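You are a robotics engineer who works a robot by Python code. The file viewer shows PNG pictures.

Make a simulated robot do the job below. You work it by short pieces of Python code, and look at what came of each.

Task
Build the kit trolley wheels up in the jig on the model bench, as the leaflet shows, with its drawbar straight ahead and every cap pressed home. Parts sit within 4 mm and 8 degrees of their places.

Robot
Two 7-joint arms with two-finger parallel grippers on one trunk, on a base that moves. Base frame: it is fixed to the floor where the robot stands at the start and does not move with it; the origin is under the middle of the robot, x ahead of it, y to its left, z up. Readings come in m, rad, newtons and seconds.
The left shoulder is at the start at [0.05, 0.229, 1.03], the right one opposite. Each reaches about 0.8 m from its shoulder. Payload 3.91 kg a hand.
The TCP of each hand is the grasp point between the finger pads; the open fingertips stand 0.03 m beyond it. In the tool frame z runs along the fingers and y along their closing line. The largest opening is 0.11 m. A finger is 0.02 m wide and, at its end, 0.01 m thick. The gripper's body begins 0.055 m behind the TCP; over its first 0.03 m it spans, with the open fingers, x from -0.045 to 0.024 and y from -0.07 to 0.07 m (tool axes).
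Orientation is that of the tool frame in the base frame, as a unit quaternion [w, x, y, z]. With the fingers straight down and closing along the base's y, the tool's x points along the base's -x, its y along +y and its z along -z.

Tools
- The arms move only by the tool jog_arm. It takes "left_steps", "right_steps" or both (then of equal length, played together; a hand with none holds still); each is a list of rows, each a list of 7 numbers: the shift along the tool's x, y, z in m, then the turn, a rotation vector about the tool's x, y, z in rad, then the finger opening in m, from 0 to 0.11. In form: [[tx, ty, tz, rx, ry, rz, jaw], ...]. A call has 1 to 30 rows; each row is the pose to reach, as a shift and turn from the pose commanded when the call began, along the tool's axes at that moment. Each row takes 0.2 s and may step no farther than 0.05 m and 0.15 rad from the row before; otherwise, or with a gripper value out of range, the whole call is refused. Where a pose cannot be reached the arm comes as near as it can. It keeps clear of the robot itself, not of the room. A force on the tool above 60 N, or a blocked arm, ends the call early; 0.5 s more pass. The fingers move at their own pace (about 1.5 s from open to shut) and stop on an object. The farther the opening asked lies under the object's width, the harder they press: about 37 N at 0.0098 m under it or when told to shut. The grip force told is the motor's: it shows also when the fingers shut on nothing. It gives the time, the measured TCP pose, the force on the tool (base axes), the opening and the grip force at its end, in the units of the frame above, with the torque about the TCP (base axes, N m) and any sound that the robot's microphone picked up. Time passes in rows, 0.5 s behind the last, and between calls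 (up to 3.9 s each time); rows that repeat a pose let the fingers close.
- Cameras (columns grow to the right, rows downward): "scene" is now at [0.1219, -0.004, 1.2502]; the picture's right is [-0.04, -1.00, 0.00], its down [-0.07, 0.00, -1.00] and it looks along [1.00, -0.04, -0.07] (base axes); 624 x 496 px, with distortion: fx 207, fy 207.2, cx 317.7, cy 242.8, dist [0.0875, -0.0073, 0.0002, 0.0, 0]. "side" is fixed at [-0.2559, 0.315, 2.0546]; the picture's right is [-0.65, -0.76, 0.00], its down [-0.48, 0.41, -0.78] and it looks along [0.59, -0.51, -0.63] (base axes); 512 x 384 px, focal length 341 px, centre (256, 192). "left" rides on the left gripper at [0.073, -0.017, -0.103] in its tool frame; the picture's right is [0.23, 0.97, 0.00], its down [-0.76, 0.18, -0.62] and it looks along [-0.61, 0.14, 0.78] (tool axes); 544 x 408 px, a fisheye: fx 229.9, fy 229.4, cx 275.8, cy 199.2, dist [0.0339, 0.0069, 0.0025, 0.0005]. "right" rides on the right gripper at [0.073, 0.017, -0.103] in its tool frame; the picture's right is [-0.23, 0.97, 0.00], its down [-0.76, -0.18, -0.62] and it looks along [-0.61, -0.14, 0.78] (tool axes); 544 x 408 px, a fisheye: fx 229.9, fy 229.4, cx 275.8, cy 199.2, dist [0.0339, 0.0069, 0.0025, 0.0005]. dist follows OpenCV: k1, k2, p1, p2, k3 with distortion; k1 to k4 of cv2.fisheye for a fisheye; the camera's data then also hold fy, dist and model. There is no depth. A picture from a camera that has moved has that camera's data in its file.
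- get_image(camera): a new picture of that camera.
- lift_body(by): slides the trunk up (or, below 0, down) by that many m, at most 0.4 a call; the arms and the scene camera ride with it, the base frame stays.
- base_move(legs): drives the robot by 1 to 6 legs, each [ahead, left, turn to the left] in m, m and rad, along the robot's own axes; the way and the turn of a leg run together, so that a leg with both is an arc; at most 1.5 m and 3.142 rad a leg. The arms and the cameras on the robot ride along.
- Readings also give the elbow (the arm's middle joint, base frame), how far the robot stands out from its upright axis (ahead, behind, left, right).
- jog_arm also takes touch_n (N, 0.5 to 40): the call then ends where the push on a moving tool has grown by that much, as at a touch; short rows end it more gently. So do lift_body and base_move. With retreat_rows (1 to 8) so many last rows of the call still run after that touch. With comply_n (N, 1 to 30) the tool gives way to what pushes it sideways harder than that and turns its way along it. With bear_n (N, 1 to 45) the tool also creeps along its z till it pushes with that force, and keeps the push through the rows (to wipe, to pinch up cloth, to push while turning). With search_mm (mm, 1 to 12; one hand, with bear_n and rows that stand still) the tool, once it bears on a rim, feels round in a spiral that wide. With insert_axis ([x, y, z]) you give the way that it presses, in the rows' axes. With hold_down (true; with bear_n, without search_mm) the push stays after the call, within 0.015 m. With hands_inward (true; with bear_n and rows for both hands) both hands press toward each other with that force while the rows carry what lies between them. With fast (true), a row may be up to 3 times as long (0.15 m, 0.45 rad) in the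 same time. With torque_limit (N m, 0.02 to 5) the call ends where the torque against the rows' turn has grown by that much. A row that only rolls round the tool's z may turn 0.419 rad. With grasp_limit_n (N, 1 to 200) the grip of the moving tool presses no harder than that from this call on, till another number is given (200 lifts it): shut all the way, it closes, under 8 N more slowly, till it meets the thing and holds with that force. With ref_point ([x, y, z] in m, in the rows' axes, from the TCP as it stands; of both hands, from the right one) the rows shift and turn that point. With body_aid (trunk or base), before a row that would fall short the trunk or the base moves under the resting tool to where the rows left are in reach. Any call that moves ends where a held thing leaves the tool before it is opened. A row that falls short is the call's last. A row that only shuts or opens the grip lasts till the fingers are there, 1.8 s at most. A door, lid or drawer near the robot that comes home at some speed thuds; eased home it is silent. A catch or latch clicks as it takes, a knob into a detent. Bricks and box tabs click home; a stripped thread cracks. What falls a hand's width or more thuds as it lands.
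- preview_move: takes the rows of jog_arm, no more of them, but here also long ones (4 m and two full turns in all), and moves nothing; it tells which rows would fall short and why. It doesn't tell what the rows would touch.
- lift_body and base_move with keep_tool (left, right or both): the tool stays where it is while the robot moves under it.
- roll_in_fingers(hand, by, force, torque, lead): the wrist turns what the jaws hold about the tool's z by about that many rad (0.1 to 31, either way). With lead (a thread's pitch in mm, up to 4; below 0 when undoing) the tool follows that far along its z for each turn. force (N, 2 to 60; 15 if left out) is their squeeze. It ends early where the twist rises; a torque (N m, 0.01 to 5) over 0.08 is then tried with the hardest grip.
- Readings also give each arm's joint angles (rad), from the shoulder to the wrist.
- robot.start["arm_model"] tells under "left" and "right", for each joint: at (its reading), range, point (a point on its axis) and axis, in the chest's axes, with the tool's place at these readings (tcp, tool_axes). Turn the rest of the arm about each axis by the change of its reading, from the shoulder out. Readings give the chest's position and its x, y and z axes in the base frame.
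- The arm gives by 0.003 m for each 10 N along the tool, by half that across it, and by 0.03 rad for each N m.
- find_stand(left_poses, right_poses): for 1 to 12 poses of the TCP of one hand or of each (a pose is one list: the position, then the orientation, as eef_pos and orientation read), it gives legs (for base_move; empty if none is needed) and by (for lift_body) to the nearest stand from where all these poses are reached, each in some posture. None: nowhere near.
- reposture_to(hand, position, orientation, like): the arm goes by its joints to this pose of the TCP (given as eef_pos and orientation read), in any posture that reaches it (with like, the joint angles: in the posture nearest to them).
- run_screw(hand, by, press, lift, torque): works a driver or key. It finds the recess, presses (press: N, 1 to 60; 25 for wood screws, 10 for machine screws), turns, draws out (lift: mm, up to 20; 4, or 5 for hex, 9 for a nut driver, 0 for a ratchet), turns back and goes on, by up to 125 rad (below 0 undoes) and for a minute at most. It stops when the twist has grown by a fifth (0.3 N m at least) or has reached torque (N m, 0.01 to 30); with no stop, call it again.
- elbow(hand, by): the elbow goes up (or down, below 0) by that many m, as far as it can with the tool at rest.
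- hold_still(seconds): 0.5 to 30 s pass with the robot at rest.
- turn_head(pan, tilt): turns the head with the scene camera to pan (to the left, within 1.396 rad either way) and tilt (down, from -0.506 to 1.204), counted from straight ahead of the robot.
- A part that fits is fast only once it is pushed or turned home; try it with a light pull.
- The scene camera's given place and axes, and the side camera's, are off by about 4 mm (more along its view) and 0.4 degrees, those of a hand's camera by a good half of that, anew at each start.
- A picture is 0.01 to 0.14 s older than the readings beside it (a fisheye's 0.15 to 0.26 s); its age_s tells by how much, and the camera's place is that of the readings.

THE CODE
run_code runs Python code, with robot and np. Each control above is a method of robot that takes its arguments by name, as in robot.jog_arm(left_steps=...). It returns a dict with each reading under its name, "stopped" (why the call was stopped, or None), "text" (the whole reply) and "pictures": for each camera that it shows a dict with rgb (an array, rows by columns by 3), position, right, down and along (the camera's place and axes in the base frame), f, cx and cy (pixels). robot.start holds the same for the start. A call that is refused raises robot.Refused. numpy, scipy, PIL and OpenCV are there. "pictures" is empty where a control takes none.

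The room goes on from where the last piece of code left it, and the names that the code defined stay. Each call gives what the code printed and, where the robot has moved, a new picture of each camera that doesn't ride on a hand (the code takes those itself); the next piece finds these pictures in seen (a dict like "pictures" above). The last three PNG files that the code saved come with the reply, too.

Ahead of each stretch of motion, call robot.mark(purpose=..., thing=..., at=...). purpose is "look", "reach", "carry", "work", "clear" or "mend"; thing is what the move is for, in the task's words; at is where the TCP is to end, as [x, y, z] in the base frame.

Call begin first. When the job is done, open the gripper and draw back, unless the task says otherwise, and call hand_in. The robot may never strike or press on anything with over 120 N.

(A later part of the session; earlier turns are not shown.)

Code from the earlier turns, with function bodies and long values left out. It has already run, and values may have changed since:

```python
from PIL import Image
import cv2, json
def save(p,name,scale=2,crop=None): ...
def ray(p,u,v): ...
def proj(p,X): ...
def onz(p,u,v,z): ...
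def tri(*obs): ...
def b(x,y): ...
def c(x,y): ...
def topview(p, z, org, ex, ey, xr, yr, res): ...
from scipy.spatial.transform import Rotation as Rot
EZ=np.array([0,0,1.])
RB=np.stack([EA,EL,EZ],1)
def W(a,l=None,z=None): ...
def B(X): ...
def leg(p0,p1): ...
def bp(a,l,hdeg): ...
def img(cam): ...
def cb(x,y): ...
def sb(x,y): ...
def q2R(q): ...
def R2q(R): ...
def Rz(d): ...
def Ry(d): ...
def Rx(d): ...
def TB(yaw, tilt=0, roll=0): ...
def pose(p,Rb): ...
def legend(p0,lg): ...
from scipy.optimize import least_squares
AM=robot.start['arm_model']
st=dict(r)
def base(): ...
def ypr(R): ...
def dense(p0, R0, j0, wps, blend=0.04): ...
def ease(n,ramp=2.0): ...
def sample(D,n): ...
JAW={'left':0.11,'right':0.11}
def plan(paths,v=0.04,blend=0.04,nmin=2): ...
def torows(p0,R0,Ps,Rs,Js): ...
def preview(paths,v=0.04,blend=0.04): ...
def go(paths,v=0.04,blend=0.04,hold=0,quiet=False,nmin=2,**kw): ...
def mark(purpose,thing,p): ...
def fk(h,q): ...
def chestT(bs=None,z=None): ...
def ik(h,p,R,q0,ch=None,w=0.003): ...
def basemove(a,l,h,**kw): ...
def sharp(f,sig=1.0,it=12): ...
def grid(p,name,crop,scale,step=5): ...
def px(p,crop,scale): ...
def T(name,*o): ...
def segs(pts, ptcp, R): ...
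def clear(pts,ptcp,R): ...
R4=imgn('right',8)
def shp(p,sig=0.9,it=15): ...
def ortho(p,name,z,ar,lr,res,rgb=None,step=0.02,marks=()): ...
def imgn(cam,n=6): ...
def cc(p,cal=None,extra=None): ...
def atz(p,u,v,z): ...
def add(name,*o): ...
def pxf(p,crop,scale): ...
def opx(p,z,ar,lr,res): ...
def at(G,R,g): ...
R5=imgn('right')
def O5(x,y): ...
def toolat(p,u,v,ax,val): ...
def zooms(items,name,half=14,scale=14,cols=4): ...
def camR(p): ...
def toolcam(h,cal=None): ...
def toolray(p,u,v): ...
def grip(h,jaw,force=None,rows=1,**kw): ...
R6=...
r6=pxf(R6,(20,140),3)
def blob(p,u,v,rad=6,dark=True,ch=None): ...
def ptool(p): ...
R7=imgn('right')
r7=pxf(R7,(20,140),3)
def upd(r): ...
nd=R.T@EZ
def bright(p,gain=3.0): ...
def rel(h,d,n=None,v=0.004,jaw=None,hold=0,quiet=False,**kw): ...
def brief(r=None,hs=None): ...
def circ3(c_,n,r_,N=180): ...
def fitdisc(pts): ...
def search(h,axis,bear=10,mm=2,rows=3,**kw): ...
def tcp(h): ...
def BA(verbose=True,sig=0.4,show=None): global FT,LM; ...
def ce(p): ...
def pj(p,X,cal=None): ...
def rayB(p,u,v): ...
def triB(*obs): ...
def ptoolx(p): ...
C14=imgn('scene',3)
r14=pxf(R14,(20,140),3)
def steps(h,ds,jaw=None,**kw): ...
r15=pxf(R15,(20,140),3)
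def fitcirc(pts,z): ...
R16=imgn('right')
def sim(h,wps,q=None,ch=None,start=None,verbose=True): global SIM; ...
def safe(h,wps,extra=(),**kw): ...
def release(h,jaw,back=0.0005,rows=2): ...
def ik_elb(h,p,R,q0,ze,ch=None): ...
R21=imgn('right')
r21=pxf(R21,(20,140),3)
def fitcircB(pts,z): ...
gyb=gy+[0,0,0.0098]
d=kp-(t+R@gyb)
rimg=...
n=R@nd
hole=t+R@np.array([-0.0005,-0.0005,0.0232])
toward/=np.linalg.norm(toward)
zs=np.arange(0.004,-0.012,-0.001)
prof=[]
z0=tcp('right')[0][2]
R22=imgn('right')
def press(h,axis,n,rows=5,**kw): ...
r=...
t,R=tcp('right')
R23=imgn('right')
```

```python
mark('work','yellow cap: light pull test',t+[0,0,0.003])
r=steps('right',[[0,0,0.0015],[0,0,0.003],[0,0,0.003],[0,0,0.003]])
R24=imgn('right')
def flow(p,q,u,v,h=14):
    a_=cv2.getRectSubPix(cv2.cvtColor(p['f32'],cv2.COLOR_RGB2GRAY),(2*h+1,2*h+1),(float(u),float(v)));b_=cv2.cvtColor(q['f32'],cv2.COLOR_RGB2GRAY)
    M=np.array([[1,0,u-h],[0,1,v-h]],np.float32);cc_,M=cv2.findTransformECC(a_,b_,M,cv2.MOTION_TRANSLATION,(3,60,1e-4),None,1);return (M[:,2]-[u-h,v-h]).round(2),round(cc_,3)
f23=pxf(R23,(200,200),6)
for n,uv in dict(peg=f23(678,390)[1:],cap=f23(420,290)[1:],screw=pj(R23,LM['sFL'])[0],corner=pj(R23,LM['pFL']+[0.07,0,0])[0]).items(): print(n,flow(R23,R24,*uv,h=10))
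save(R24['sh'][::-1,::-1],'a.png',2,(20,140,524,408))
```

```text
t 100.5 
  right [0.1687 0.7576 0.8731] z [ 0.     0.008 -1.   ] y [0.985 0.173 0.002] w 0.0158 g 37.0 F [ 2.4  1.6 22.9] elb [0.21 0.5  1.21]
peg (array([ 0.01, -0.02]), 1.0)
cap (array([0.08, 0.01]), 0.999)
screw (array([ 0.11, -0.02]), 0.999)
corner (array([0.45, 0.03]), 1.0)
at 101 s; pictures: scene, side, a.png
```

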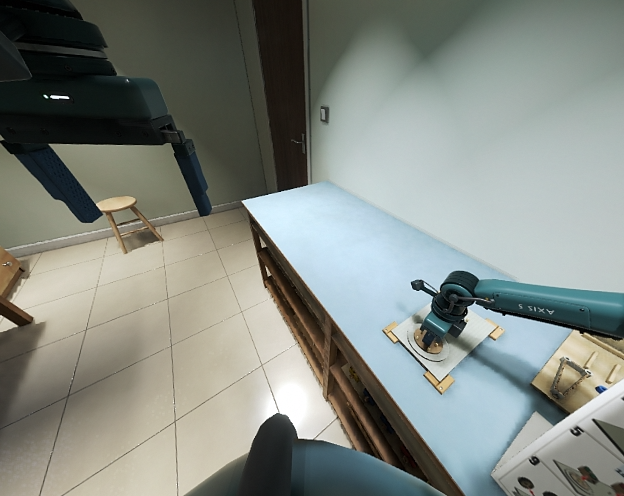

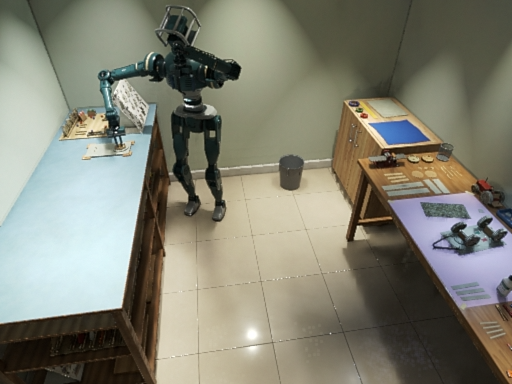

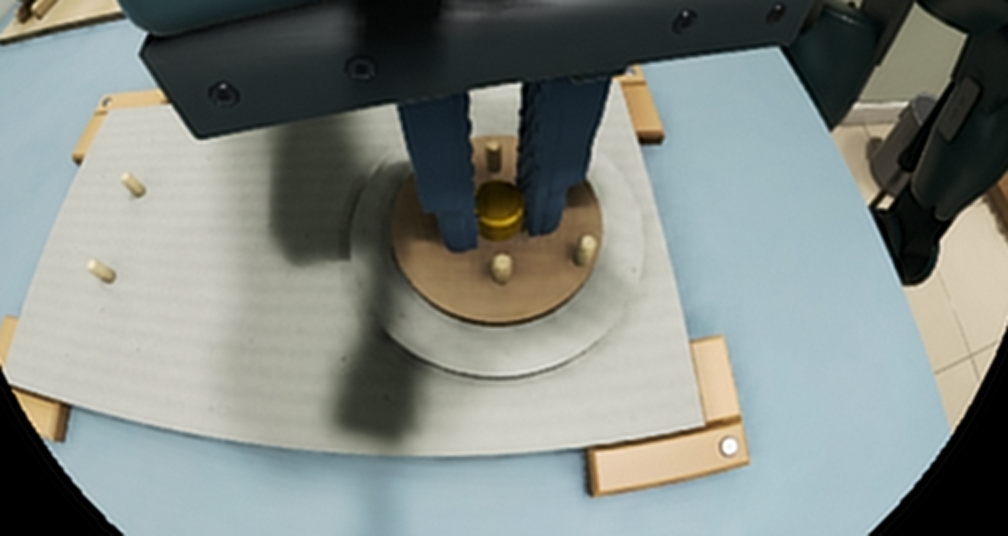

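```python
r=steps('right',[[0,0,z] for z in (0.003,0.006,0.009,0.011,0.011,0.011)])
F=(np.array(st['right_force'])@RB)[2]
dz=max(0,F/1600)+0.003
r=steps('right',[[0,0,dz/2],[0,0,dz],[0,0,dz],[0,0,dz]])
R24=imgn('right')
for n,uv in dict(peg=f23(678,390)[1:],cap=f23(420,290)[1:],screw=pj(R23,LM['sFL'])[0],rpeg=pj(R23,LM['rpL'])[0]).items(): print(n,flow(R23,R24,*uv,h=10))
save(R24['sh'][::-1,::-1],'a.png',2,(20,140,524,408))
```

```text
t 101.8 
  right [0.1686 0.7553 0.8745] z [ 0.     0.003 -1.   ] y [0.984 0.176 0.001] w 0.0158 g 37.1 F [ 2.3  3.3 -1.3] elb [0.21 0.49 1.21]
t 102.7 
  right [0.1683 0.7553 0.8757] z [ 0.002  0.003 -1.   ] y [0.985 0.175 0.002] w 0.0158 g 36.8 F [ 2.9  2.  -0.4] elb [0.21 0.49 1.21]
peg (array([ 0.5, -1.8]), 0.992)
cap (array([ 0.12, -0.11]), 0.994)
screw (array([ 1.74, -3.57]), 0.988)
rpeg (array([-0.28, -0.68]), 0.995)
at 103 s; pictures: scene, side, a.png
```

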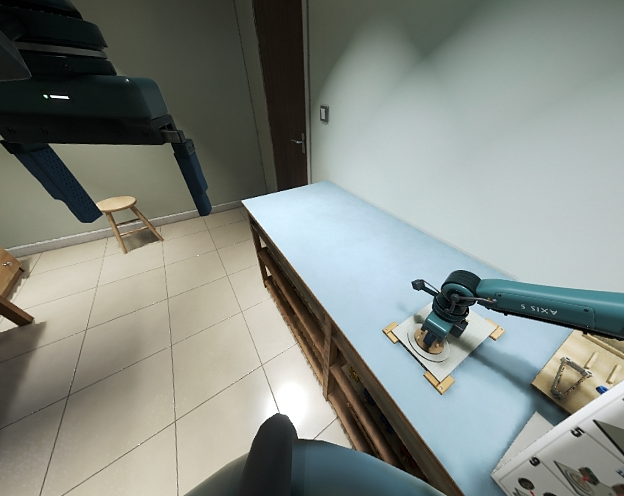

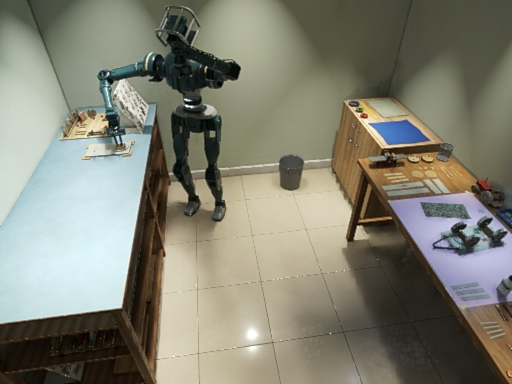

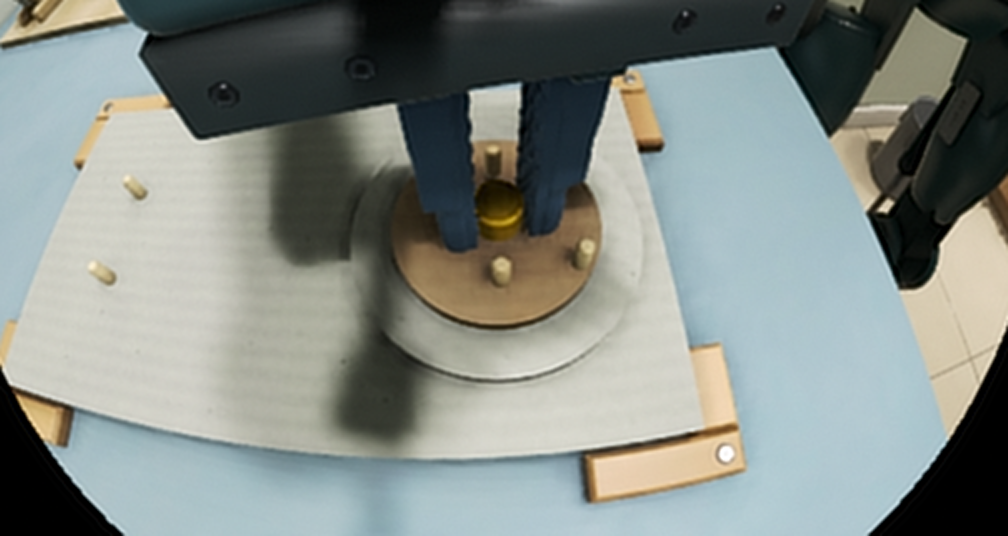

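```python
def edgefit(p,c0,rad,n=np.array([0,0,1.]),angs=None,span=0.003,tool=True,sign=None,ch=None):
    # find edge along radial lines around a circle in tool frame (tool=True) or bench frame; returns pixel list
    tc=toolcam(p['cam']);u=np.cross(n,[0,1.,0]) if abs(n[1])<0.9 else np.cross(n,[1.,0,0]);u/=np.linalg.norm(u);v=np.cross(n,u);out=[]
    g_=p['f32'].mean(2) if ch is None else p['f32']@np.array(ch,np.float32)
    for a_ in angs:
        e=np.cos(np.radians(a_))*u+np.sin(np.radians(a_))*v;rs=np.linspace(rad-span,rad+span,61);X=c0+rs[:,None]*e
        uv=(proj(tc,X) if tool else pj(p,X)).astype(np.float32);w=cv2.remap(g_.astype(np.float32),uv[None,:,0],uv[None,:,1],cv2.INTER_CUBIC)[0]
        gr=np.gradient(cv2.GaussianBlur(w[None],(0,0),1.5)[0]);k=np.argmax(np.abs(gr) if sign is None else sign*gr);out.append((p,*uv[k]))
    return out
angs=list(range(95,266,10))
for p in (R22,R23,R24):
    pts=edgefit(p,np.array([-0.001,-0.001,0.032]),0.0356,angs=angs,sign=-1,ch=(1,0,-1))
    print([ (z,fitcirc(pts,z)[0].round(4),round(fitcirc(pts,z)[1],4)) for z in (0.031,0.034)])
pts=edgefit(R16,np.array([0.0,-0.0004,0.0255]),0.0356,angs=angs,sign=-1,ch=(1,0,-1));print('held',fitcirc(pts,0.0255))
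tc=toolcam('right')
def overlay(p,curves,name,crop,scale,tool=True):
    im=cv2.resize(p['sh'][::-1,::-1][crop[1]:crop[3],crop[0]:crop[2]],None,fx=scale,fy=scale,interpolation=cv2.INTER_CUBIC).copy()
    for X in curves:
        uv=proj(toolcam(p['cam']),X) if tool else pj(p,X)
        xy=(np.array([543,407])-uv-crop[:2]+.5)*scale-.5
        for q_ in xy: cv2.circle(im,tuple(int(round(k)) for k in q_),1,(255,0,255),-1)
    if name: Image.fromarray(im).save(name)
    return im
c0=np.array([-0.0014,-0.0012,0.0228])
ims=[overlay(p,[circ3(c0,EZ,0.0082,24),circ3(c0+[0,0,0.0095],EZ,0.0082,24)],None,(240,205,300,290),11) for p in (R23,R24)]
Image.fromarray(np.hstack(ims)).save('a.png')
```

```text
[(0.031, array([ 0.0002, -0.0001]), np.float64(0.0716)), (0.034, array([-0.0014, -0.0005]), np.float64(0.0732))]
[(0.031, array([ 0.0002, -0.    ]), np.float64(0.0715)), (0.034, array([-0.0013, -0.0004]), np.float64(0.0731))]
[(0.031, array([0.0014, 0.0004]), np.float64(0.0708)), (0.034, array([-0.0002,  0.    ]), np.float64(0.0724))]
held (array([ 0.0003, -0.0003]), np.float64(0.07237691635594352))
at 103 s; pictures: a.png
```

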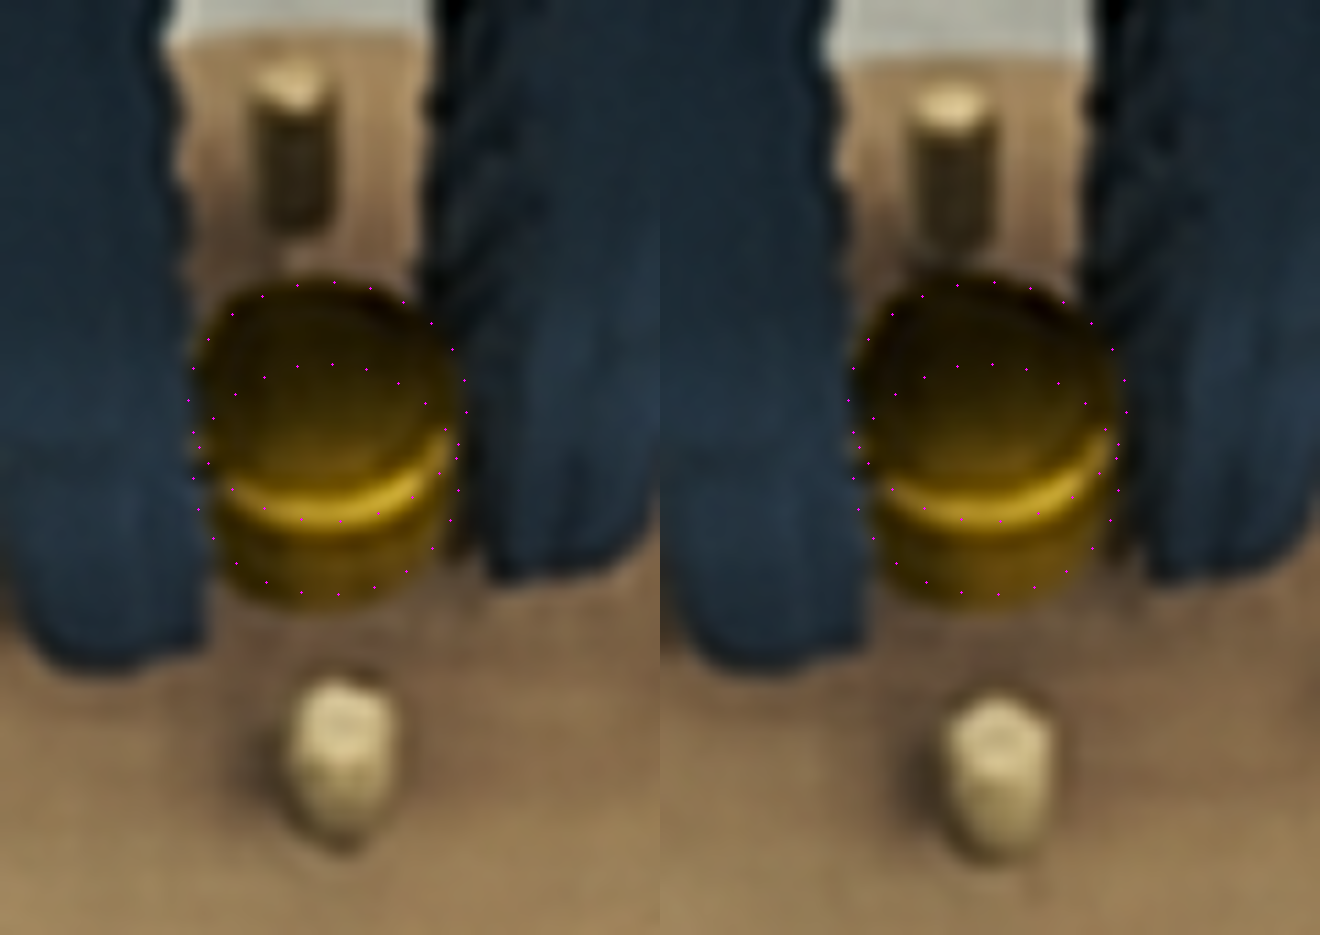

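```python
R24=imgn('right',12)
def rigid(p,q,feats,h=7):
    # feats: list of bench pts; returns flows
    out=[]
    for X in feats:
        uv=pj(p,X)[0]
        try: fl,c_=flow(p,q,*uv,h=h)
        except cv2.error: fl,c_=np.array([np.nan]*2),0
        out.append((np.array(X),uv,fl,c_))
    return out
f23b=pxf(R23,(20,140),2)
jig=[atz(*f23b(*xy),0.8255) for xy in [(729,446),(748,463),(594,492),(722,338),(660,138),(632,71),(106,102),(76,158),(66,437)]]
pl=[atz(*f23b(*xy),z) for xy,z in [((133,184),0.835),((101,270),0.835),((344,358),0.829),((501,268),0.849),((586,250),0.849),((493,155),0.849)]]
J_=rigid(R23,R24,jig);P_=rigid(R23,R24,pl,h=6)
def moved(p,x): return cc(p,None,x)
s=least_squares(lambda x:np.concatenate([proj(moved(R23,x),W(X))[0]-uv-fl for X,uv,fl,c_ in J_ if c_>0.97]),np.zeros(6),x_scale=0.001,loss='soft_l1',f_scale=0.2)
print('cam motion',(camR(R23)@s.x[:3])@RB,s.x[3:],s.fun.round(2))
q_=moved(R23,s.x);tcam=toolcam('right');Rn=RB.T@camR(q_)@camR(tcam).T;print('tcp motion',B(q_['position'])-Rn@tcam['position']-ptoolx(R23)[0])
for X,uv,fl,c_ in P_:
    res=uv+fl-proj(q_,W(X))[0];Jm=np.stack([proj(q_,W(X+e*0.001))[0]-proj(q_,W(X))[0] for e in np.eye(3)],1);print(X,'res px',res.round(2),c_,'per mm a,l,z',Jm.T.round(2).tolist())
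C24=imgn('scene',6)
for n in('pFL','pFR','sFL','sFR','pBL'):
    uv=pj(C14,LM[n])[0];print(n,flow(C14,C24,*uv,h=3),(pj(C14,LM[n]+[0,0,0.001])[0]-uv).round(2))
```

```text
cam motion [-0.0002 -0.0019  0.0026] [-0.0016  0.0014 -0.0036] [-0.02 -0.04 -0.24 -0.02  0.19  0.14  0.09 -0.06  0.12  0.29 -0.37 -0.04  0.   -0.14]
tcp motion [-0.0001 -0.002   0.0027]
[0.3293 0.7364 0.835 ] res px [0.13 1.83] 0.995 per mm a,l,z [[0.78, 0.01], [0.38, -0.94], [0.61, 0.6]]
[0.3295 0.7784 0.835 ] res px [0.85 2.23] 0.994 per mm a,l,z [[0.81, 0.1], [0.36, -1.11], [0.75, 0.49]]
[0.22   0.8021 0.829 ] res px [0.88 2.51] 0.999 per mm a,l,z [[1.44, 0.06], [0.1, -1.46], [0.44, 0.28]]
[0.1679 0.7791 0.849 ] res px [-0.09  2.99] 0.99 per mm a,l,z [[1.65, -0.08], [-0.09, -1.53], [-0.02, 0.59]]
[0.1414 0.775  0.849 ] res px [-0.16  3.11] 0.994 per mm a,l,z [[1.56, -0.12], [-0.23, -1.46], [-0.27, 0.63]]
[0.1682 0.737  0.849 ] res px [0.08 2.57] 0.994 per mm a,l,z [[1.43, -0.06], [-0.07, -1.17], [0.0, 0.82]]
pFL (array([0.11, 0.4 ]), 0.958) [ 0.07 -0.19]
pFR (array([-0.32,  0.48]), 0.973) [ 0.14 -0.17]
sFL (array([-0.15,  0.44]), 0.976) [ 0.06 -0.18]
sFR (array([-0.23,  0.35]), 0.974) [ 0.14 -0.17]
Traceback (most recent call last):
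  File "code66", line 24, in <module>
    uv=pj(C14,LM[n])[0];print(n,flow(C14,C24,*uv,h=3),(pj(C14,LM[n]+[0,0,0.001])[0]-uv).round(2))
                                ~~~~^^^^^^^^^^^^^^^^^
  File "code63", line 7, in flow
    M=np.array([[1,0,u-h],[0,1,v-h]],np.float32);cc_,M=cv2.findTransformECC(a_,b_,M,cv2.MOTION_TRANSLATION,(3,60,1e-4),None,1);return (M[:,2]-[u-h,v-h]).round(2),round(cc_,3)
                                                       ~~~~~~~~~~~~~~~~~~~~^^^^^^^^^^^^^^^^^^^^^^^^^^^^^^^^^^^^^^^^^^^^^^^^^^^
cv2.error: OpenCV(4.12.0) /io/opencv/modules/video/src/ecc.cpp:589: error: (-7:Iterations do not converge) The algorithm stopped before its convergence. The correlation is going to be minimized. Images may be uncorrelated or non-overlapped in function 'findTransformECC'
at 103 s; pictures: none, as the robot has not moved
```

```python
r=steps('right',[[0.0006,0.0015,0],[0.0006,0.0015,0.0015],[0.0006,0.0015,0.003],[0.0006,0.0015,0.003],[0.0006,0.0015,0.003],[0.0006,0.0015,0.003]])
R25=imgn('right',8)
pts=edgefit(R25,np.array([-0.001,-0.001,0.034]),0.0356,angs=angs,sign=-1,ch=(1,0,-1),span=0.004)
print([ (z,fitcirc(pts,z)[0].round(4),round(fitcirc(pts,z)[1],4)) for z in (0.034,0.037)])
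for n,uv in dict(peg=f23(678,390)[1:],cap=f23(420,290)[1:],screw=pj(R23,LM['sFL'])[0],rpeg=pj(R23,LM['rpL'])[0]).items(): print(n,flow(R24,R25,*uv,h=10))
save(R25['sh'][::-1,::-1],'a.png',2,(20,140,524,408))
```

```text
t 104.0 
  right [0.1686 0.7544 0.8796] z [-0.002  0.002 -1.   ] y [ 0.985  0.174 -0.002] w 0.0158 g 37.0 F [ 1.9  1.5 -0.4] elb [0.21 0.49 1.21]
[(0.034, array([0.0004, 0.0002]), np.float64(0.0719)), (0.037, array([-0.0012, -0.0002]), np.float64(0.0735))]
peg (array([ 0.25, -0.36]), 0.996)
cap (array([ 0.03, -0.23]), 0.99)
screw (array([ 1.81, -1.04]), 0.99)
rpeg (array([-0.69, -0.78]), 0.992)
at 104 s; pictures: scene, side, a.png
```

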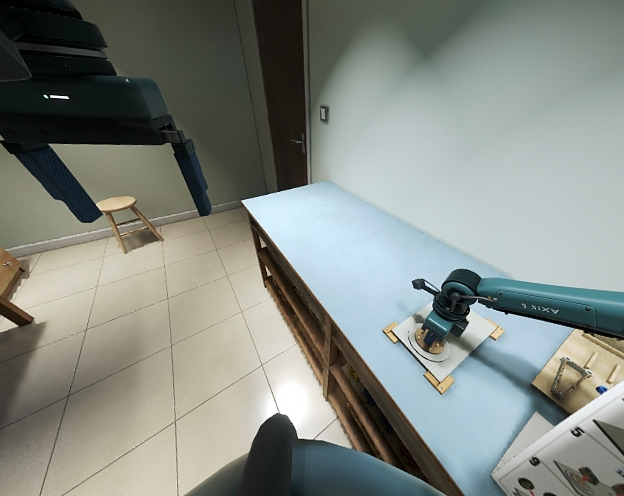

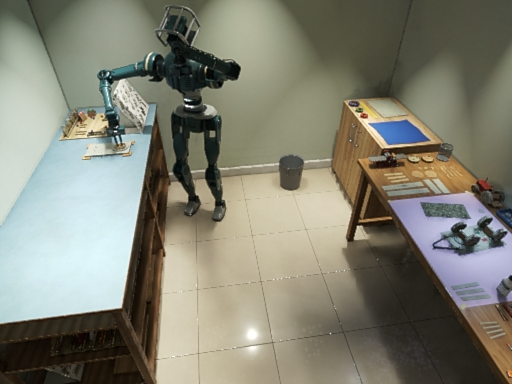

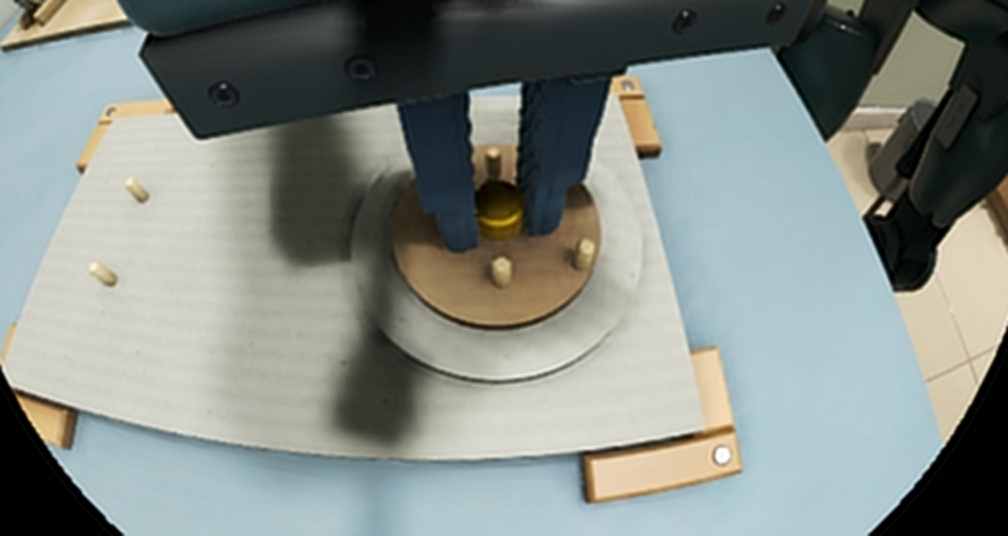

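```python
def discz(p):
    pts=edgefit(p,np.array([-0.001,-0.001,0.0335]),0.0356,angs=angs,sign=-1,ch=(1,0,-1),span=0.004)
    d1=fitcirc(pts,0.031)[1];d2=fitcirc(pts,0.037)[1];return 0.031+0.006*(0.07238-d1)/(d2-d1)
print([round(discz(p),4) for p in (R22,R23,R24,R25)])
mark('work','yellow cap: press it home on the king pin',tcp('right')[0]-[0,0,0.0065])
r=steps('right',[[0.0003,0.0006,-z] for z in np.arange(0.001,0.0101,0.001)],touch_n=2.5)
R26=imgn('right',8);print(discz(R26))
```

```text
[np.float64(0.0328), np.float64(0.0331), np.float64(0.0344), np.float64(0.0353)]
t 106.4 ["stopped in row 9 (right hand): the force on the tool changed by as much as was asked; the commanded pose now lies on the row's line, as far along as the tool got"]
  right [0.1691 0.7558 0.8737] z [-0.002  0.    -1.   ] y [ 0.985  0.174 -0.002] w 0.0158 g 37.0 F [1.3 0.4 0.1] elb [0.21 0.49 1.21]
0.03301709033840753
at 106 s; pictures: scene, side
```

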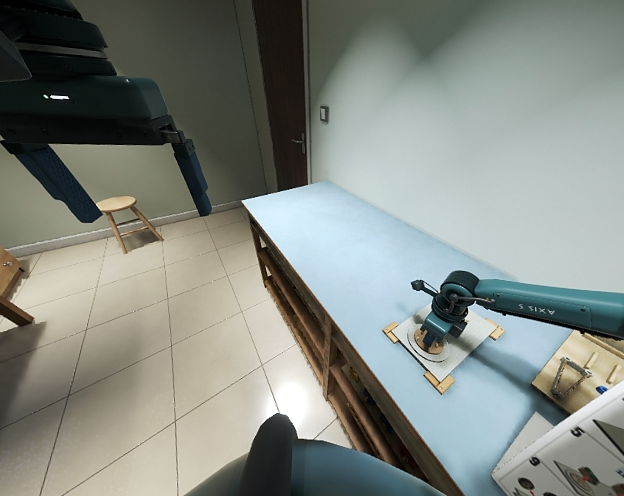

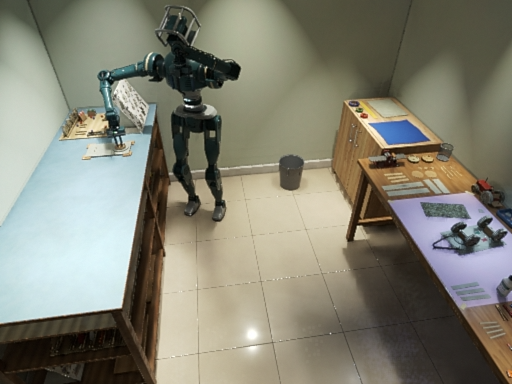

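```python
try: r=press('right',[0,0,-1],38,rows=7,comply_n=1.5)
except robot.Refused as e:
    print('refused',e);r=press('right',[0,0,-1],38,rows=7)
R27=imgn('right',8);print(discz(R27),flow(R26,R27,*f23(420,290)[1:],h=10))
print(r['text'][-300:])
```

```text
t 108.0 
  right [0.1691 0.756  0.8734] z [-0.001  0.001 -1.   ] y [ 0.985  0.172 -0.   ] w 0.0158 g 37.0 F [ 0.  -0.8 35.7] elb [0.21 0.49 1.21]
0.0331813473658044 (array([ 0.01, -0.  ]), 0.999)
7]
trunk travel left (down, up): [-0.485, 0.018]
robot x, y, heading: [1.7114, -0.7975, 2.158]
stands out: [0.484, 0.295, 0.473, 0.571]
chest position: [1.711, -0.7987, 1.2657]
chest axes: [[-0.5532, 0.833, 0.0024], [-0.833, -0.5532, -0.0023], [-0.0006, -0.0033, 1.0]]
head pan, tilt: [-0.148, 0.649]
at 108 s; pictures: scene, side
```

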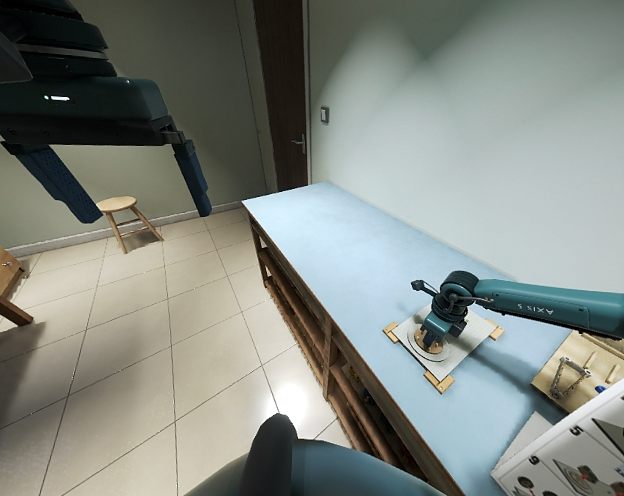

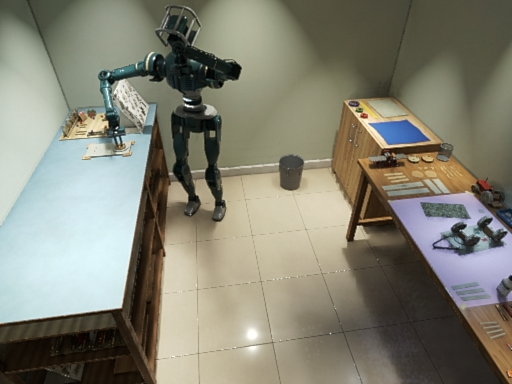

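```python
save(R4['sh'][::-1,::-1],'a.png',10,(275,195,385,275));save(R5['sh'][::-1,::-1],'b.png',10,(395,160,525,260));save(R6['sh'][::-1,::-1],'c.png',10,(405,120,530,230))
```

```text
at 108 s; pictures: a.png, b.png, c.png
```

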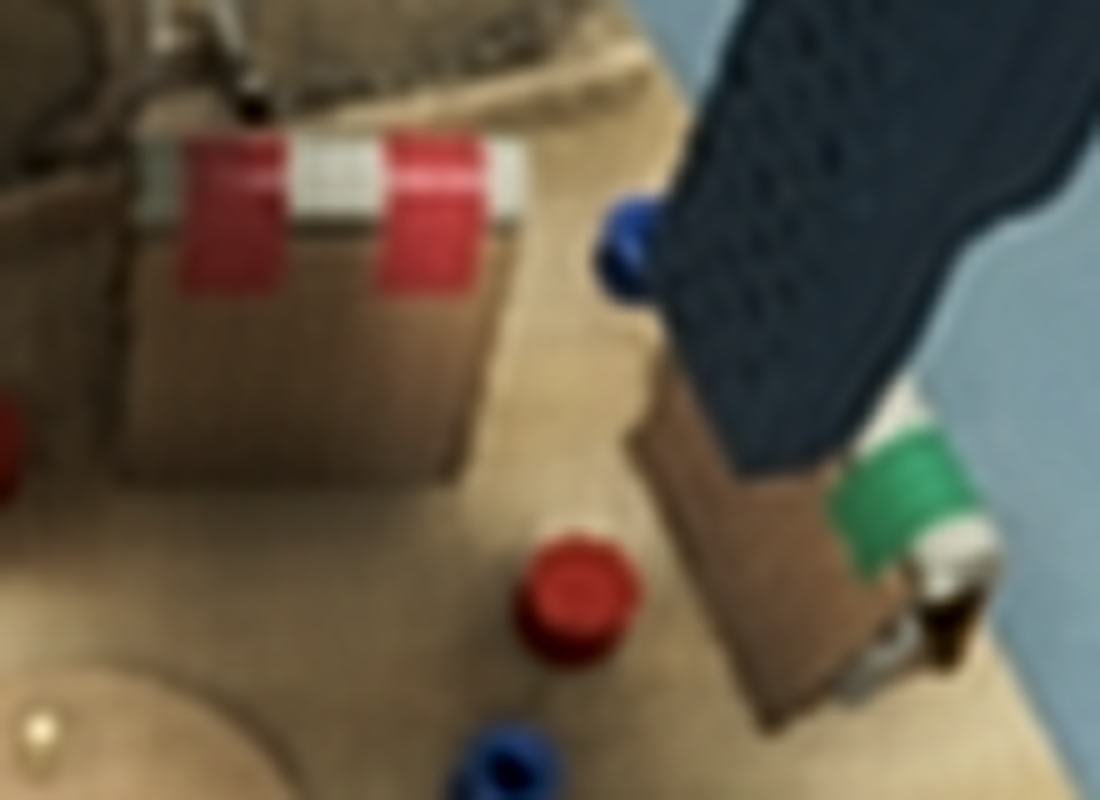

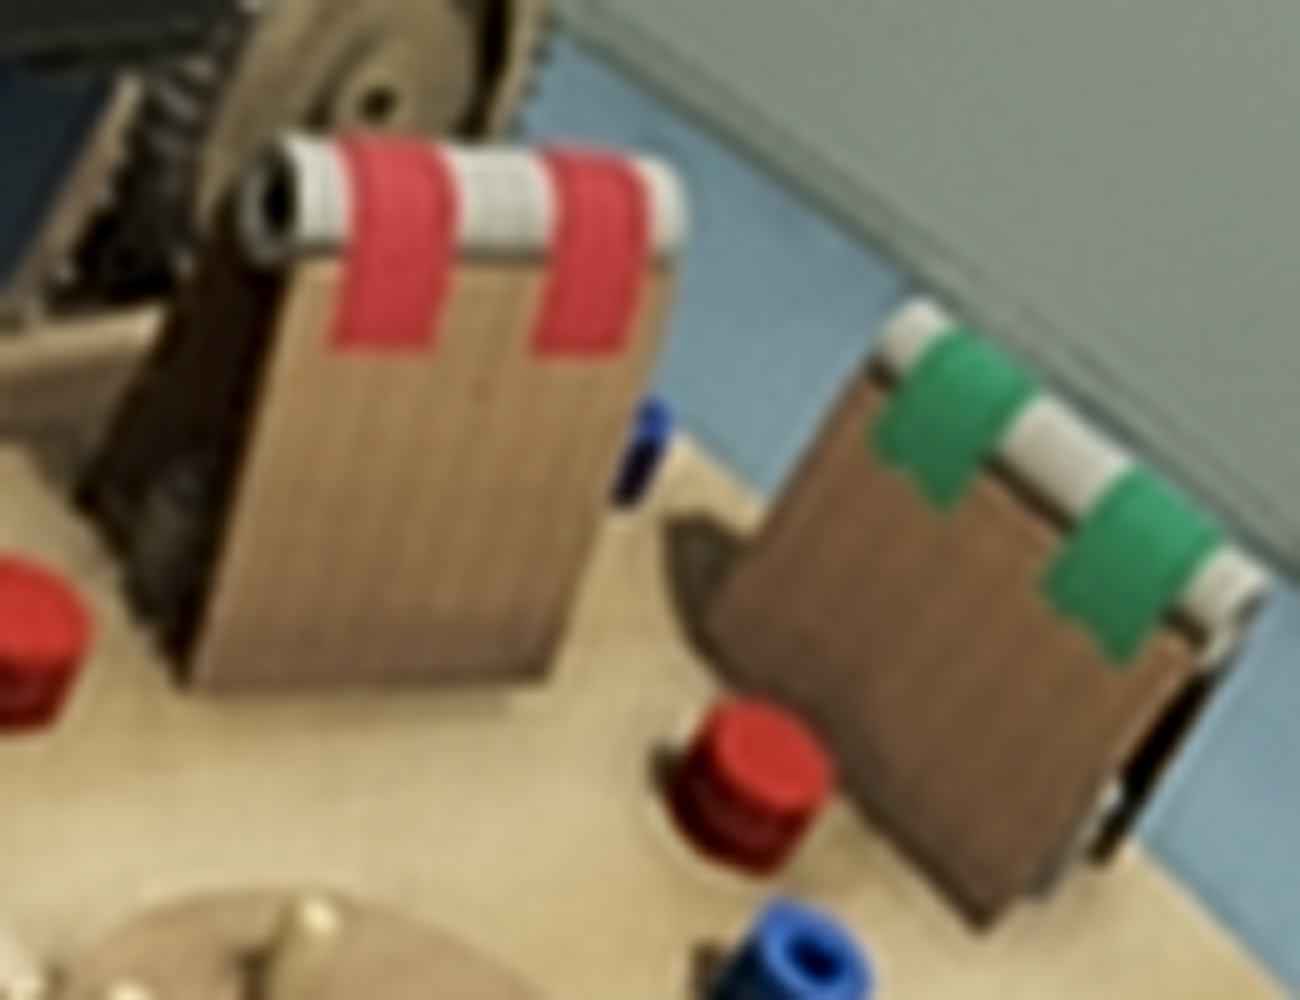

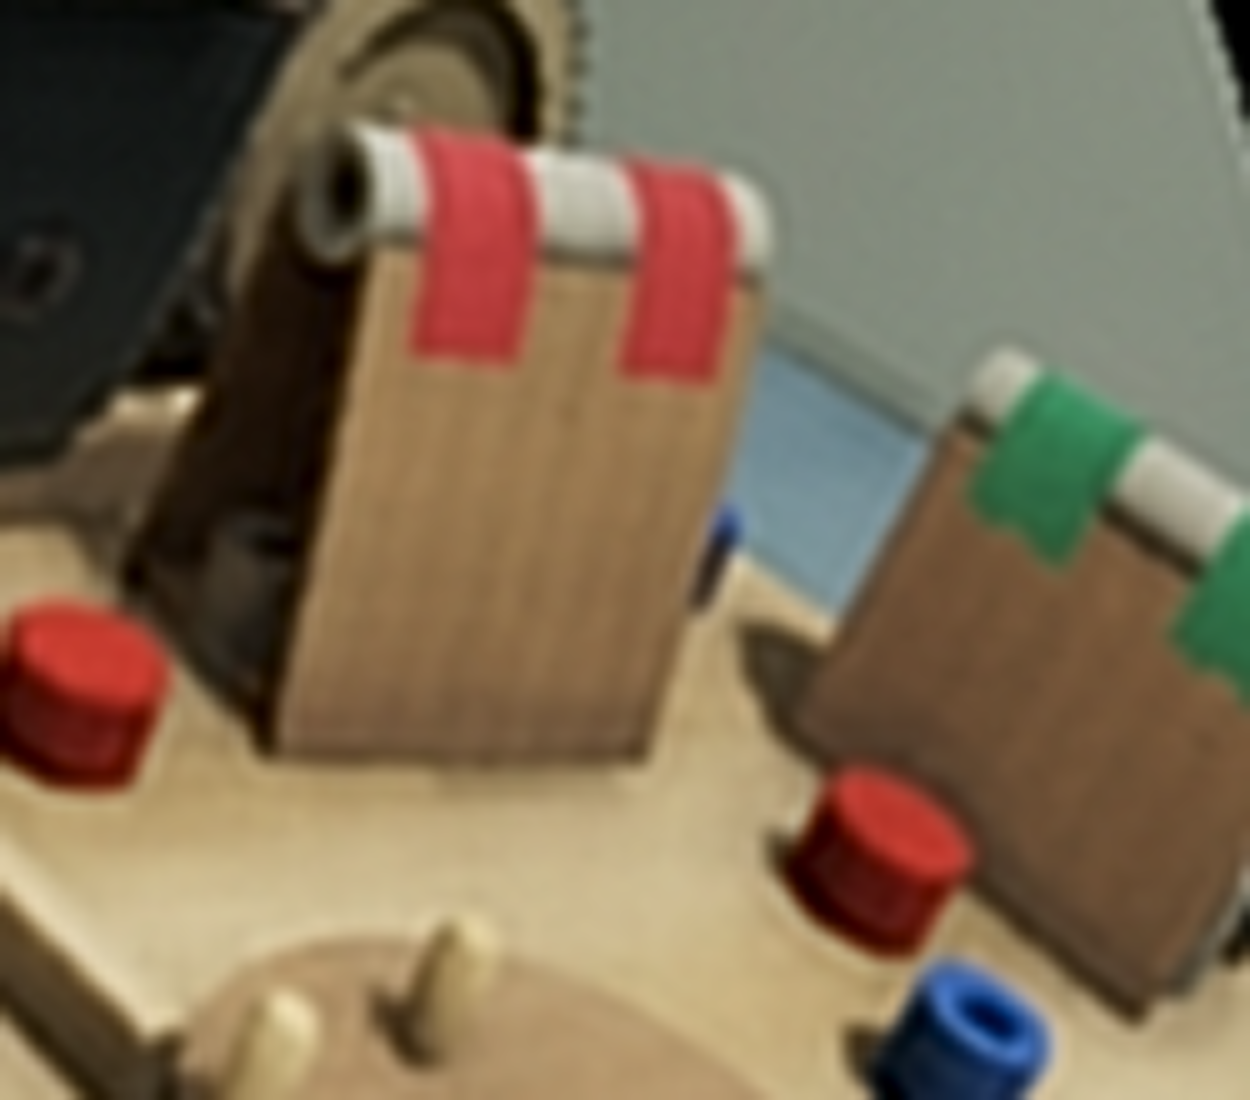

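```python
k4=pxf(R4,(275,195),10);k5=pxf(R5,(395,160),10);k6=pxf(R6,(405,120),10)
ZT=0.8258
def TT(n,*o):
    X,e=triB(*o);print(n,X,e);return X
rFL=TT('red FL',k4(122,487),k5(190,690),k6(272,757));rFR=TT('red FR',k4(455,487),k5(547,683),k6(645,763))
rS=TT('red straw L',k4(135,185),k5(272,200),k6(340,190),r14(343,229))
rS2=TT('red straw R',k4(525,185),k5(668,212),k6(750,228))
print('red BL',atz(*k5(80,497),ZT),atz(*k6(125,580),ZT),atz(*r15(325,296),ZT),'FL',atz(*r15(441,298),ZT))
gA=TT('green far bottom',k4(628,443),k5(703,630),k6(795,725));gB=TT('green near bottom',k4(770,732),k5(985,935),k6(1138,1025))
gS=TT('green straw near',k4(963,578),k5(1232,625));gS2=TT('green straw far',k5(908,330),k6(1000,385))
print('green other near',atz(*k4(945,668),ZT),atz(*k5(1103,863),ZT))
print('b4',TT('b4',k4(655,235),k5(630,415),k6(705,525)),atz(*k4(655,235),0.837))
for a_,b_ in((rFL,rFR),(gA,gB)): print(np.linalg.norm(a_-b_),np.degrees(np.arctan2((a_-b_)[1],(a_-b_)[0])))
```

```text
red FL [0.5016 0.3324 0.828 ] [0.0001, 0.0003, 0.0002]
red FR [0.4858 0.2811 0.8282] [0.0001, 0.0002, 0.0002]
red straw L [0.5191 0.3281 0.8828] [0.0002, 0.0, 0.0007, 0.0005]
red straw R [0.5018 0.274  0.8848] [0.0002, 0.0002, 0.0004]
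red BL [0.5387 0.3188 0.8258] [0.538  0.3191 0.8258] [0.5373 0.3214 0.8258] FL [0.505  0.3315 0.8258]
green far bottom [0.4832 0.2508 0.8303] [0.0003, 0.0006, 0.0007]
green near bottom [0.4296 0.25   0.8272] [0.0004, 0.0001, 0.0005]
green straw near [0.4292 0.2334 0.8704] [0.0006, 0.0006]
green straw far [0.4856 0.228  0.8716] [0.0005, 0.0005]
green other near [0.4304 0.2159 0.8258] [0.4298 0.214  0.8258]
b4 [0.5156 0.2311 0.8371] [0.0008, 0.0011, 0.0019]
b4 [0.5156 0.2311 0.8371] [0.5165 0.2311 0.837 ]
0.05368547733224213 72.87515550050942
0.05370641243695882 0.7891833001702304
at 108 s; pictures: none, as the robot has not moved
```

```python
RBc=np.array([0.5125,0.301,0.883]);GBc=np.array([0.457,0.2325,0.871])
def cycle(bs,zc,verbose=True):
    ch=chestT(bs,zc);c0,Rc0=chestT();t,R=tcp('right');t=t+[0,0,0.10]
    q,_,_=ik('right',t,R,np.array(st['right_joint angles']))
    p=ch[0]+ch[1]@Rc0.T@(t-c0);Rr=ch[1]@Rc0.T@R
    Rr1=TB(-17,25);g1=(0,0,0.012);Rr2=TB(0,25);Rg1=TB(0,22);g2=(0,0,0.024);Rg2=TB(-90,22)
    legs=[[((0.40,0.52,1.05),TB(-30,20)),(at(RBc+[-0.02,0,0.09],Rr1,g1),Rr1),(at(RBc,Rr1,g1),Rr1)],
      [(at(RBc+[-0.02,0,0.10],Rr1,g1),Rr1),((0.39,0.58,1.02),Rr2),(at([0.33,0.756,0.94],Rr2,g1),Rr2),(at([0.33,0.756,0.886],Rr2,g1),Rr2)],
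      [(at([0.33,0.756,0.97],Rr2,g1),Rr2),((0.39,0.55,1.03),Rg1),(at(GBc+[0,0,0.09],Rg1,g2),Rg1),(at(GBc,Rg1,g2),Rg1)],
      [(at(GBc+[0,0,0.11],Rg1,g2),Rg1),((0.37,0.55,1.04),TB(-40,22)),(at([0.17,0.756,0.96],Rg2,g2),Rg2),(at([0.17,0.756,0.886],Rg2,g2),Rg2)]]
    print(bs,zc,p.round(2))
    for w in legs:
        q=sim('right',w,q=q,ch=ch,start=(p,Rr));p,Rr=w[-1]
for bs in [(-0.329,0.553,66),(-0.315,0.47,52),(-0.315,0.47,60),(-0.315,0.52,50)]: cycle(bs,1.262)
```

```text
(-0.329, 0.553, 66) 1.262 [0.17 0.76 0.97]
right err 0.0026 {'leaf': 0.037, 'wall': 0.172, 'back': 0.153, 'bench': 0.107} margin 0.00 q [ 0.7   1.53 -2.05  0.65 -0.36  0.48 -3.  ] elb [0.19 0.39 1.23]
right err 0.0060 {'leaf': 0.041, 'wall': 0.172, 'back': 0.154, 'bench': 0.11} margin 0.00 q [-1.15  2.45  0.    1.56 -1.74  0.44 -1.03] elb [0.17 0.63 1.34]
right err 0.0206 {'leaf': 0.012, 'wall': 0.092, 'back': 0.223, 'bench': 0.111} margin 0.00 q [ 1.91  2.11 -2.31  0.94 -1.57  0.7  -3.  ] elb [0.1  0.27 1.2 ]
right err 0.0199 {'leaf': 0.016, 'wall': 0.092, 'back': 0.223, 'bench': 0.118} margin 0.00 q [ 1.26  1.   -1.71  1.56 -1.68  1.55  0.17] elb [0.2  0.56 1.2 ]
(-0.315, 0.47, 52) 1.262 [0.22 0.55 0.97]
right err 0.0000 {'leaf': -0.037, 'wall': 0.096, 'back': 0.153, 'bench': 0.107} margin 0.46 q [ 1.12  1.32 -1.77  0.86 -1.61  0.71 -2.22] elb [0.18 0.25 1.22]
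right err 0.0000 {'leaf': 0.012, 'wall': 0.092, 'back': 0.154, 'bench': 0.11} margin 0.71 q [ 1.26  0.55 -1.66  0.99 -2.13  1.17 -1.59] elb [0.17 0.48 1.18]
right err 0.0000 {'leaf': 0.015, 'wall': 0.041, 'back': 0.223, 'bench': 0.111} margin 0.32 q [ 1.24  1.61 -2.01  1.14 -1.39  0.53 -2.68] elb [0.14 0.18 1.25]
right err 0.0000 {'leaf': 0.046, 'wall': 0.036, 'back': 0.223, 'bench': 0.118} margin 0.15 q [ 1.22  0.3  -1.5   0.87 -1.83  1.71 -0.08] elb [0.13 0.55 1.16]
(-0.315, 0.47, 60) 1.262 [0.2  0.62 0.97]
right err 0.0000 {'leaf': -0.007, 'wall': 0.108, 'back': 0.153, 'bench': 0.107} margin 0.47 q [ 1.14  1.51 -1.97  0.93 -1.45  0.59 -2.23] elb [0.19 0.27 1.24]
right err 0.0000 {'leaf': 0.017, 'wall': 0.105, 'back': 0.154, 'bench': 0.11} margin 0.61 q [ 1.22  0.8  -1.63  1.19 -2.16  1.19 -1.49] elb [0.2  0.48 1.18]
right err 0.0000 {'leaf': 0.02, 'wall': 0.058, 'back': 0.223, 'bench': 0.111} margin 0.24 q [ 1.48  1.81 -2.27  1.15 -1.34  0.51 -2.77] elb [0.14 0.2  1.25]
right err 0.0000 {'leaf': 0.03, 'wall': 0.054, 'back': 0.223, 'bench': 0.118} margin 0.16 q [ 1.2   0.56 -1.5   1.11 -1.78  1.7   0.04] elb [0.16 0.55 1.16]
(-0.315, 0.52, 50) 1.262 [0.22 0.58 0.97]
right err 0.0000 {'leaf': -0.022, 'wall': 0.124, 'back': 0.153, 'bench': 0.107} margin 0.48 q [ 1.08  1.32 -1.77  0.78 -1.49  0.67 -2.39] elb [0.17 0.28 1.21]
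right err 0.0000 {'leaf': 0.013, 'wall': 0.12, 'back': 0.154, 'bench': 0.11} margin 0.64 q [ 1.24  0.67 -1.65  1.18 -2.18  1.18 -1.55] elb [0.18 0.48 1.18]
right err 0.0000 {'leaf': 0.016, 'wall': 0.076, 'back': 0.223, 'bench': 0.111} margin 0.07 q [ 1.23  1.59 -2.05  1.03 -1.16  0.52 -2.94] elb [0.14 0.22 1.25]
right err 0.0000 {'leaf': 0.028, 'wall': 0.072, 'back': 0.223, 'bench': 0.118} margin 0.09 q [ 1.19  0.44 -1.49  1.12 -1.85  1.73  0.  ] elb [0.15 0.54 1.16]
at 108 s; pictures: none, as the robot has not moved
```

```python
KIN={h:(np.array(AM[h]['point']),np.array([np.array(a)/np.linalg.norm(a) for a in AM[h]['axis']]),np.array(AM[h]['at']),np.array(AM[h]['tcp']),Rot.from_matrix(np.array(AM[h]['tool_axes']).T).as_matrix(),*np.array(AM[h]['range']).T) for h in('left','right')}
def fkj(h,q):
    Pn,An,at_,t0,R0,lo,hi=KIN[h];R=np.eye(3);t=np.zeros(3);pts=np.zeros((7,3));axs=np.zeros((7,3))
    for i in range(7):
        pts[i]=R@Pn[i]+t;axs[i]=R@An[i];Ri=cv2.Rodrigues(An[i]*(q[i]-at_[i]))[0];t=R@(Pn[i]-Ri@Pn[i])+t;R=R@Ri
    return R@t0+t,R@R0,pts,axs
def ik(h,p,R,q0,ch=None,ze=None):
    c,Rc=ch or chestT();pl=Rc.T@(p-c);Rl=Rc.T@R;lo,hi=KIN[h][5:];q=np.array(q0,float)
    for it in range(40):
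        t,Rt,pts,axs=fkj(h,q);e=np.r_[pl-t,0.2*cv2.Rodrigues(Rl@Rt.T)[0].ravel()]
        J=np.vstack([np.cross(axs,t-pts).T,0.2*axs.T]);err=np.linalg.norm(e)
        if ze is not None:
            je=np.zeros(7);je[:3]=np.cross(axs[:3],pts[3]-pts[:3])[:,2];J=np.vstack([J,0.3*je]);e=np.r_[e,0.3*(ze-c[2]-pts[3][2])]
        if np.linalg.norm(e)<5e-5: break
        dq=J.T@np.linalg.solve(J@J.T+2e-5*np.eye(len(e)),e)
        bl=((q<=lo+1e-6)&(dq<0))|((q>=hi-1e-6)&(dq>0))
        if bl.any():
            J[:,bl]=0;dq=J.T@np.linalg.solve(J@J.T+2e-5*np.eye(len(e)),e)
        dq*=min(1,0.15/max(1e-9,np.abs(dq).max()));q=np.clip(q+dq,lo,hi)
    return q,err,pts@Rc.T+c
def simbase(h,q,p,R,b0,b1,z0,z1,n=8):
    mn=9
    for f in np.linspace(0,1,n+1)[1:]:
        ch=chestT(np.array(b0)+f*(np.array(b1)-b0),z0+f*(z1-z0));q,e,pts=ik(h,p,R,q,ch);mn=min(mn,clear(pts,p,R)['leaf'])
    return q,e,mn
Rr1=TB(-17,25);g1=np.array((0,0,0.012));Rr2=TB(0,25);Rg1=TB(0,22);g2=np.array((0,0,0.024));Rg2=TB(-90,22)
def cycle(bs,zc,dze):
    ch=chestT(bs,zc);t,R=tcp('right');q=np.array(st['right_joint angles'])
    mid=np.array([0.33,0.62,1.02]);Rm=TB(-30,20)
    q=sim('right',[(t+[0,0,0.06],R),(mid,Rm)],verbose=False)
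    if dze:
        z0=ik('right',mid,Rm,q)[2][3][2]
        for f in(.25,.5,.75,1): q=ik('right',mid,Rm,q,ze=z0+dze*f)[0]
    q,e,mn=simbase('right',q,mid,Rm,base(),bs,1.262,zc);p,Rr=mid,Rm
    legs=[[(at(RBc+[-0.02,0,0.09],Rr1,g1),Rr1),(at(RBc,Rr1,g1),Rr1)],
      [(at(RBc+[-0.02,0,0.10],Rr1,g1),Rr1),((0.39,0.58,1.02),Rr2),(at([0.33,0.756,0.94],Rr2,g1),Rr2),(at([0.33,0.756,0.886],Rr2,g1),Rr2)],
      [(at([0.33,0.756,0.97],Rr2,g1),Rr2),((0.39,0.55,1.03),Rg1),(at(GBc+[0,0,0.09],Rg1,g2),Rg1),(at(GBc,Rg1,g2),Rg1)],
      [(at(GBc+[0,0,0.11],Rg1,g2),Rg1),((0.37,0.55,1.04),TB(-40,22)),(at([0.17,0.756,0.96],Rg2,g2),Rg2),(at([0.17,0.756,0.886],Rg2,g2),Rg2)]]
    print(bs,zc,dze,mn,q.round(2))
    for w in legs:
        q=sim('right',w,q=q,ch=ch,start=(p,Rr));p,Rr=w[-1]
for dze in (0,0.03,0.06): cycle((-0.315,0.47,60),1.262,dze)
```

```text
(-0.315, 0.47, 60) 1.262 0 0.064 [ 1.39  1.23 -1.54  1.62 -1.96  1.57 -1.15]
right err 0.0000 {'leaf': 0.043, 'wall': 0.108, 'back': 0.153, 'bench': 0.107} margin 0.44 q [ 1.13  1.51 -1.96  0.93 -1.45  0.6  -2.24] elb [0.19 0.27 1.24]
right err 0.0000 {'leaf': 0.018, 'wall': 0.104, 'back': 0.154, 'bench': 0.11} margin 0.62 q [ 1.23  0.8  -1.64  1.19 -2.15  1.18 -1.49] elb [0.2  0.48 1.18]
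right err 0.0000 {'leaf': 0.021, 'wall': 0.059, 'back': 0.223, 'bench': 0.111} margin 0.23 q [ 1.47  1.81 -2.26  1.15 -1.34  0.51 -2.77] elb [0.14 0.2  1.25]
right err 0.0000 {'leaf': 0.026, 'wall': 0.054, 'back': 0.223, 'bench': 0.118} margin 0.14 q [ 1.18  0.56 -1.45  1.11 -1.82  1.72  0.04] elb [0.16 0.55 1.16]
(-0.315, 0.47, 60) 1.262 0.03 0.012 [ 0.71  1.07 -0.6   1.62 -2.29  1.85 -1.33]
right err 0.0000 {'leaf': 0.015, 'wall': 0.141, 'back': 0.153, 'bench': 0.107} margin 0.17 q [ 0.22  1.5  -0.93  0.93 -1.58  0.66 -2.23] elb [0.19 0.26 1.23]
right err 0.0000 {'leaf': -0.033, 'wall': 0.141, 'back': 0.154, 'bench': 0.11} margin 0.17 q [ 0.73  0.63 -0.68  1.19 -2.7   1.46 -1.82] elb [0.15 0.47 1.08]
right err 0.0000 {'leaf': -0.032, 'wall': 0.092, 'back': 0.223, 'bench': 0.111} margin 0.02 q [ 0.58  1.73 -1.67  1.15 -0.86  0.34 -2.98] elb [0.17 0.23 1.29]
right err 0.0799 {'leaf': 0.046, 'wall': 0.092, 'back': 0.223, 'bench': 0.118} margin 0.00 q [-1.15  2.57  0.47  1.61 -1.07  0.9   0.08] elb [0.17 0.53 1.35]
(-0.315, 0.47, 60) 1.262 0.06 -0.009 [ 0.63  1.   -0.45  1.62 -2.38  1.91 -1.39]
right err 0.0000 {'leaf': -0.007, 'wall': 0.149, 'back': 0.153, 'bench': 0.107} margin 0.11 q [ 0.09  1.49 -0.77  0.93 -1.61  0.67 -2.23] elb [0.18 0.26 1.22]
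right err 0.0590 {'leaf': 0.041, 'wall': 0.151, 'back': 0.154, 'bench': 0.11} margin 0.00 q [-1.15  2.57  0.21  1.5  -1.59  0.5  -1.19] elb [0.18 0.53 1.35]
right err 0.0538 {'leaf': 0.035, 'wall': 0.092, 'back': 0.223, 'bench': 0.111} margin 0.00 q [ 0.53  1.73 -1.64  1.15 -0.83  0.33 -2.99] elb [0.17 0.23 1.29]
right err 0.0799 {'leaf': 0.046, 'wall': 0.092, 'back': 0.223, 'bench': 0.118} margin 0.00 q [-1.15  2.57  0.47  1.61 -1.07  0.9   0.08] elb [0.17 0.53 1.35]
at 108 s; pictures: none, as the robot has not moved
```

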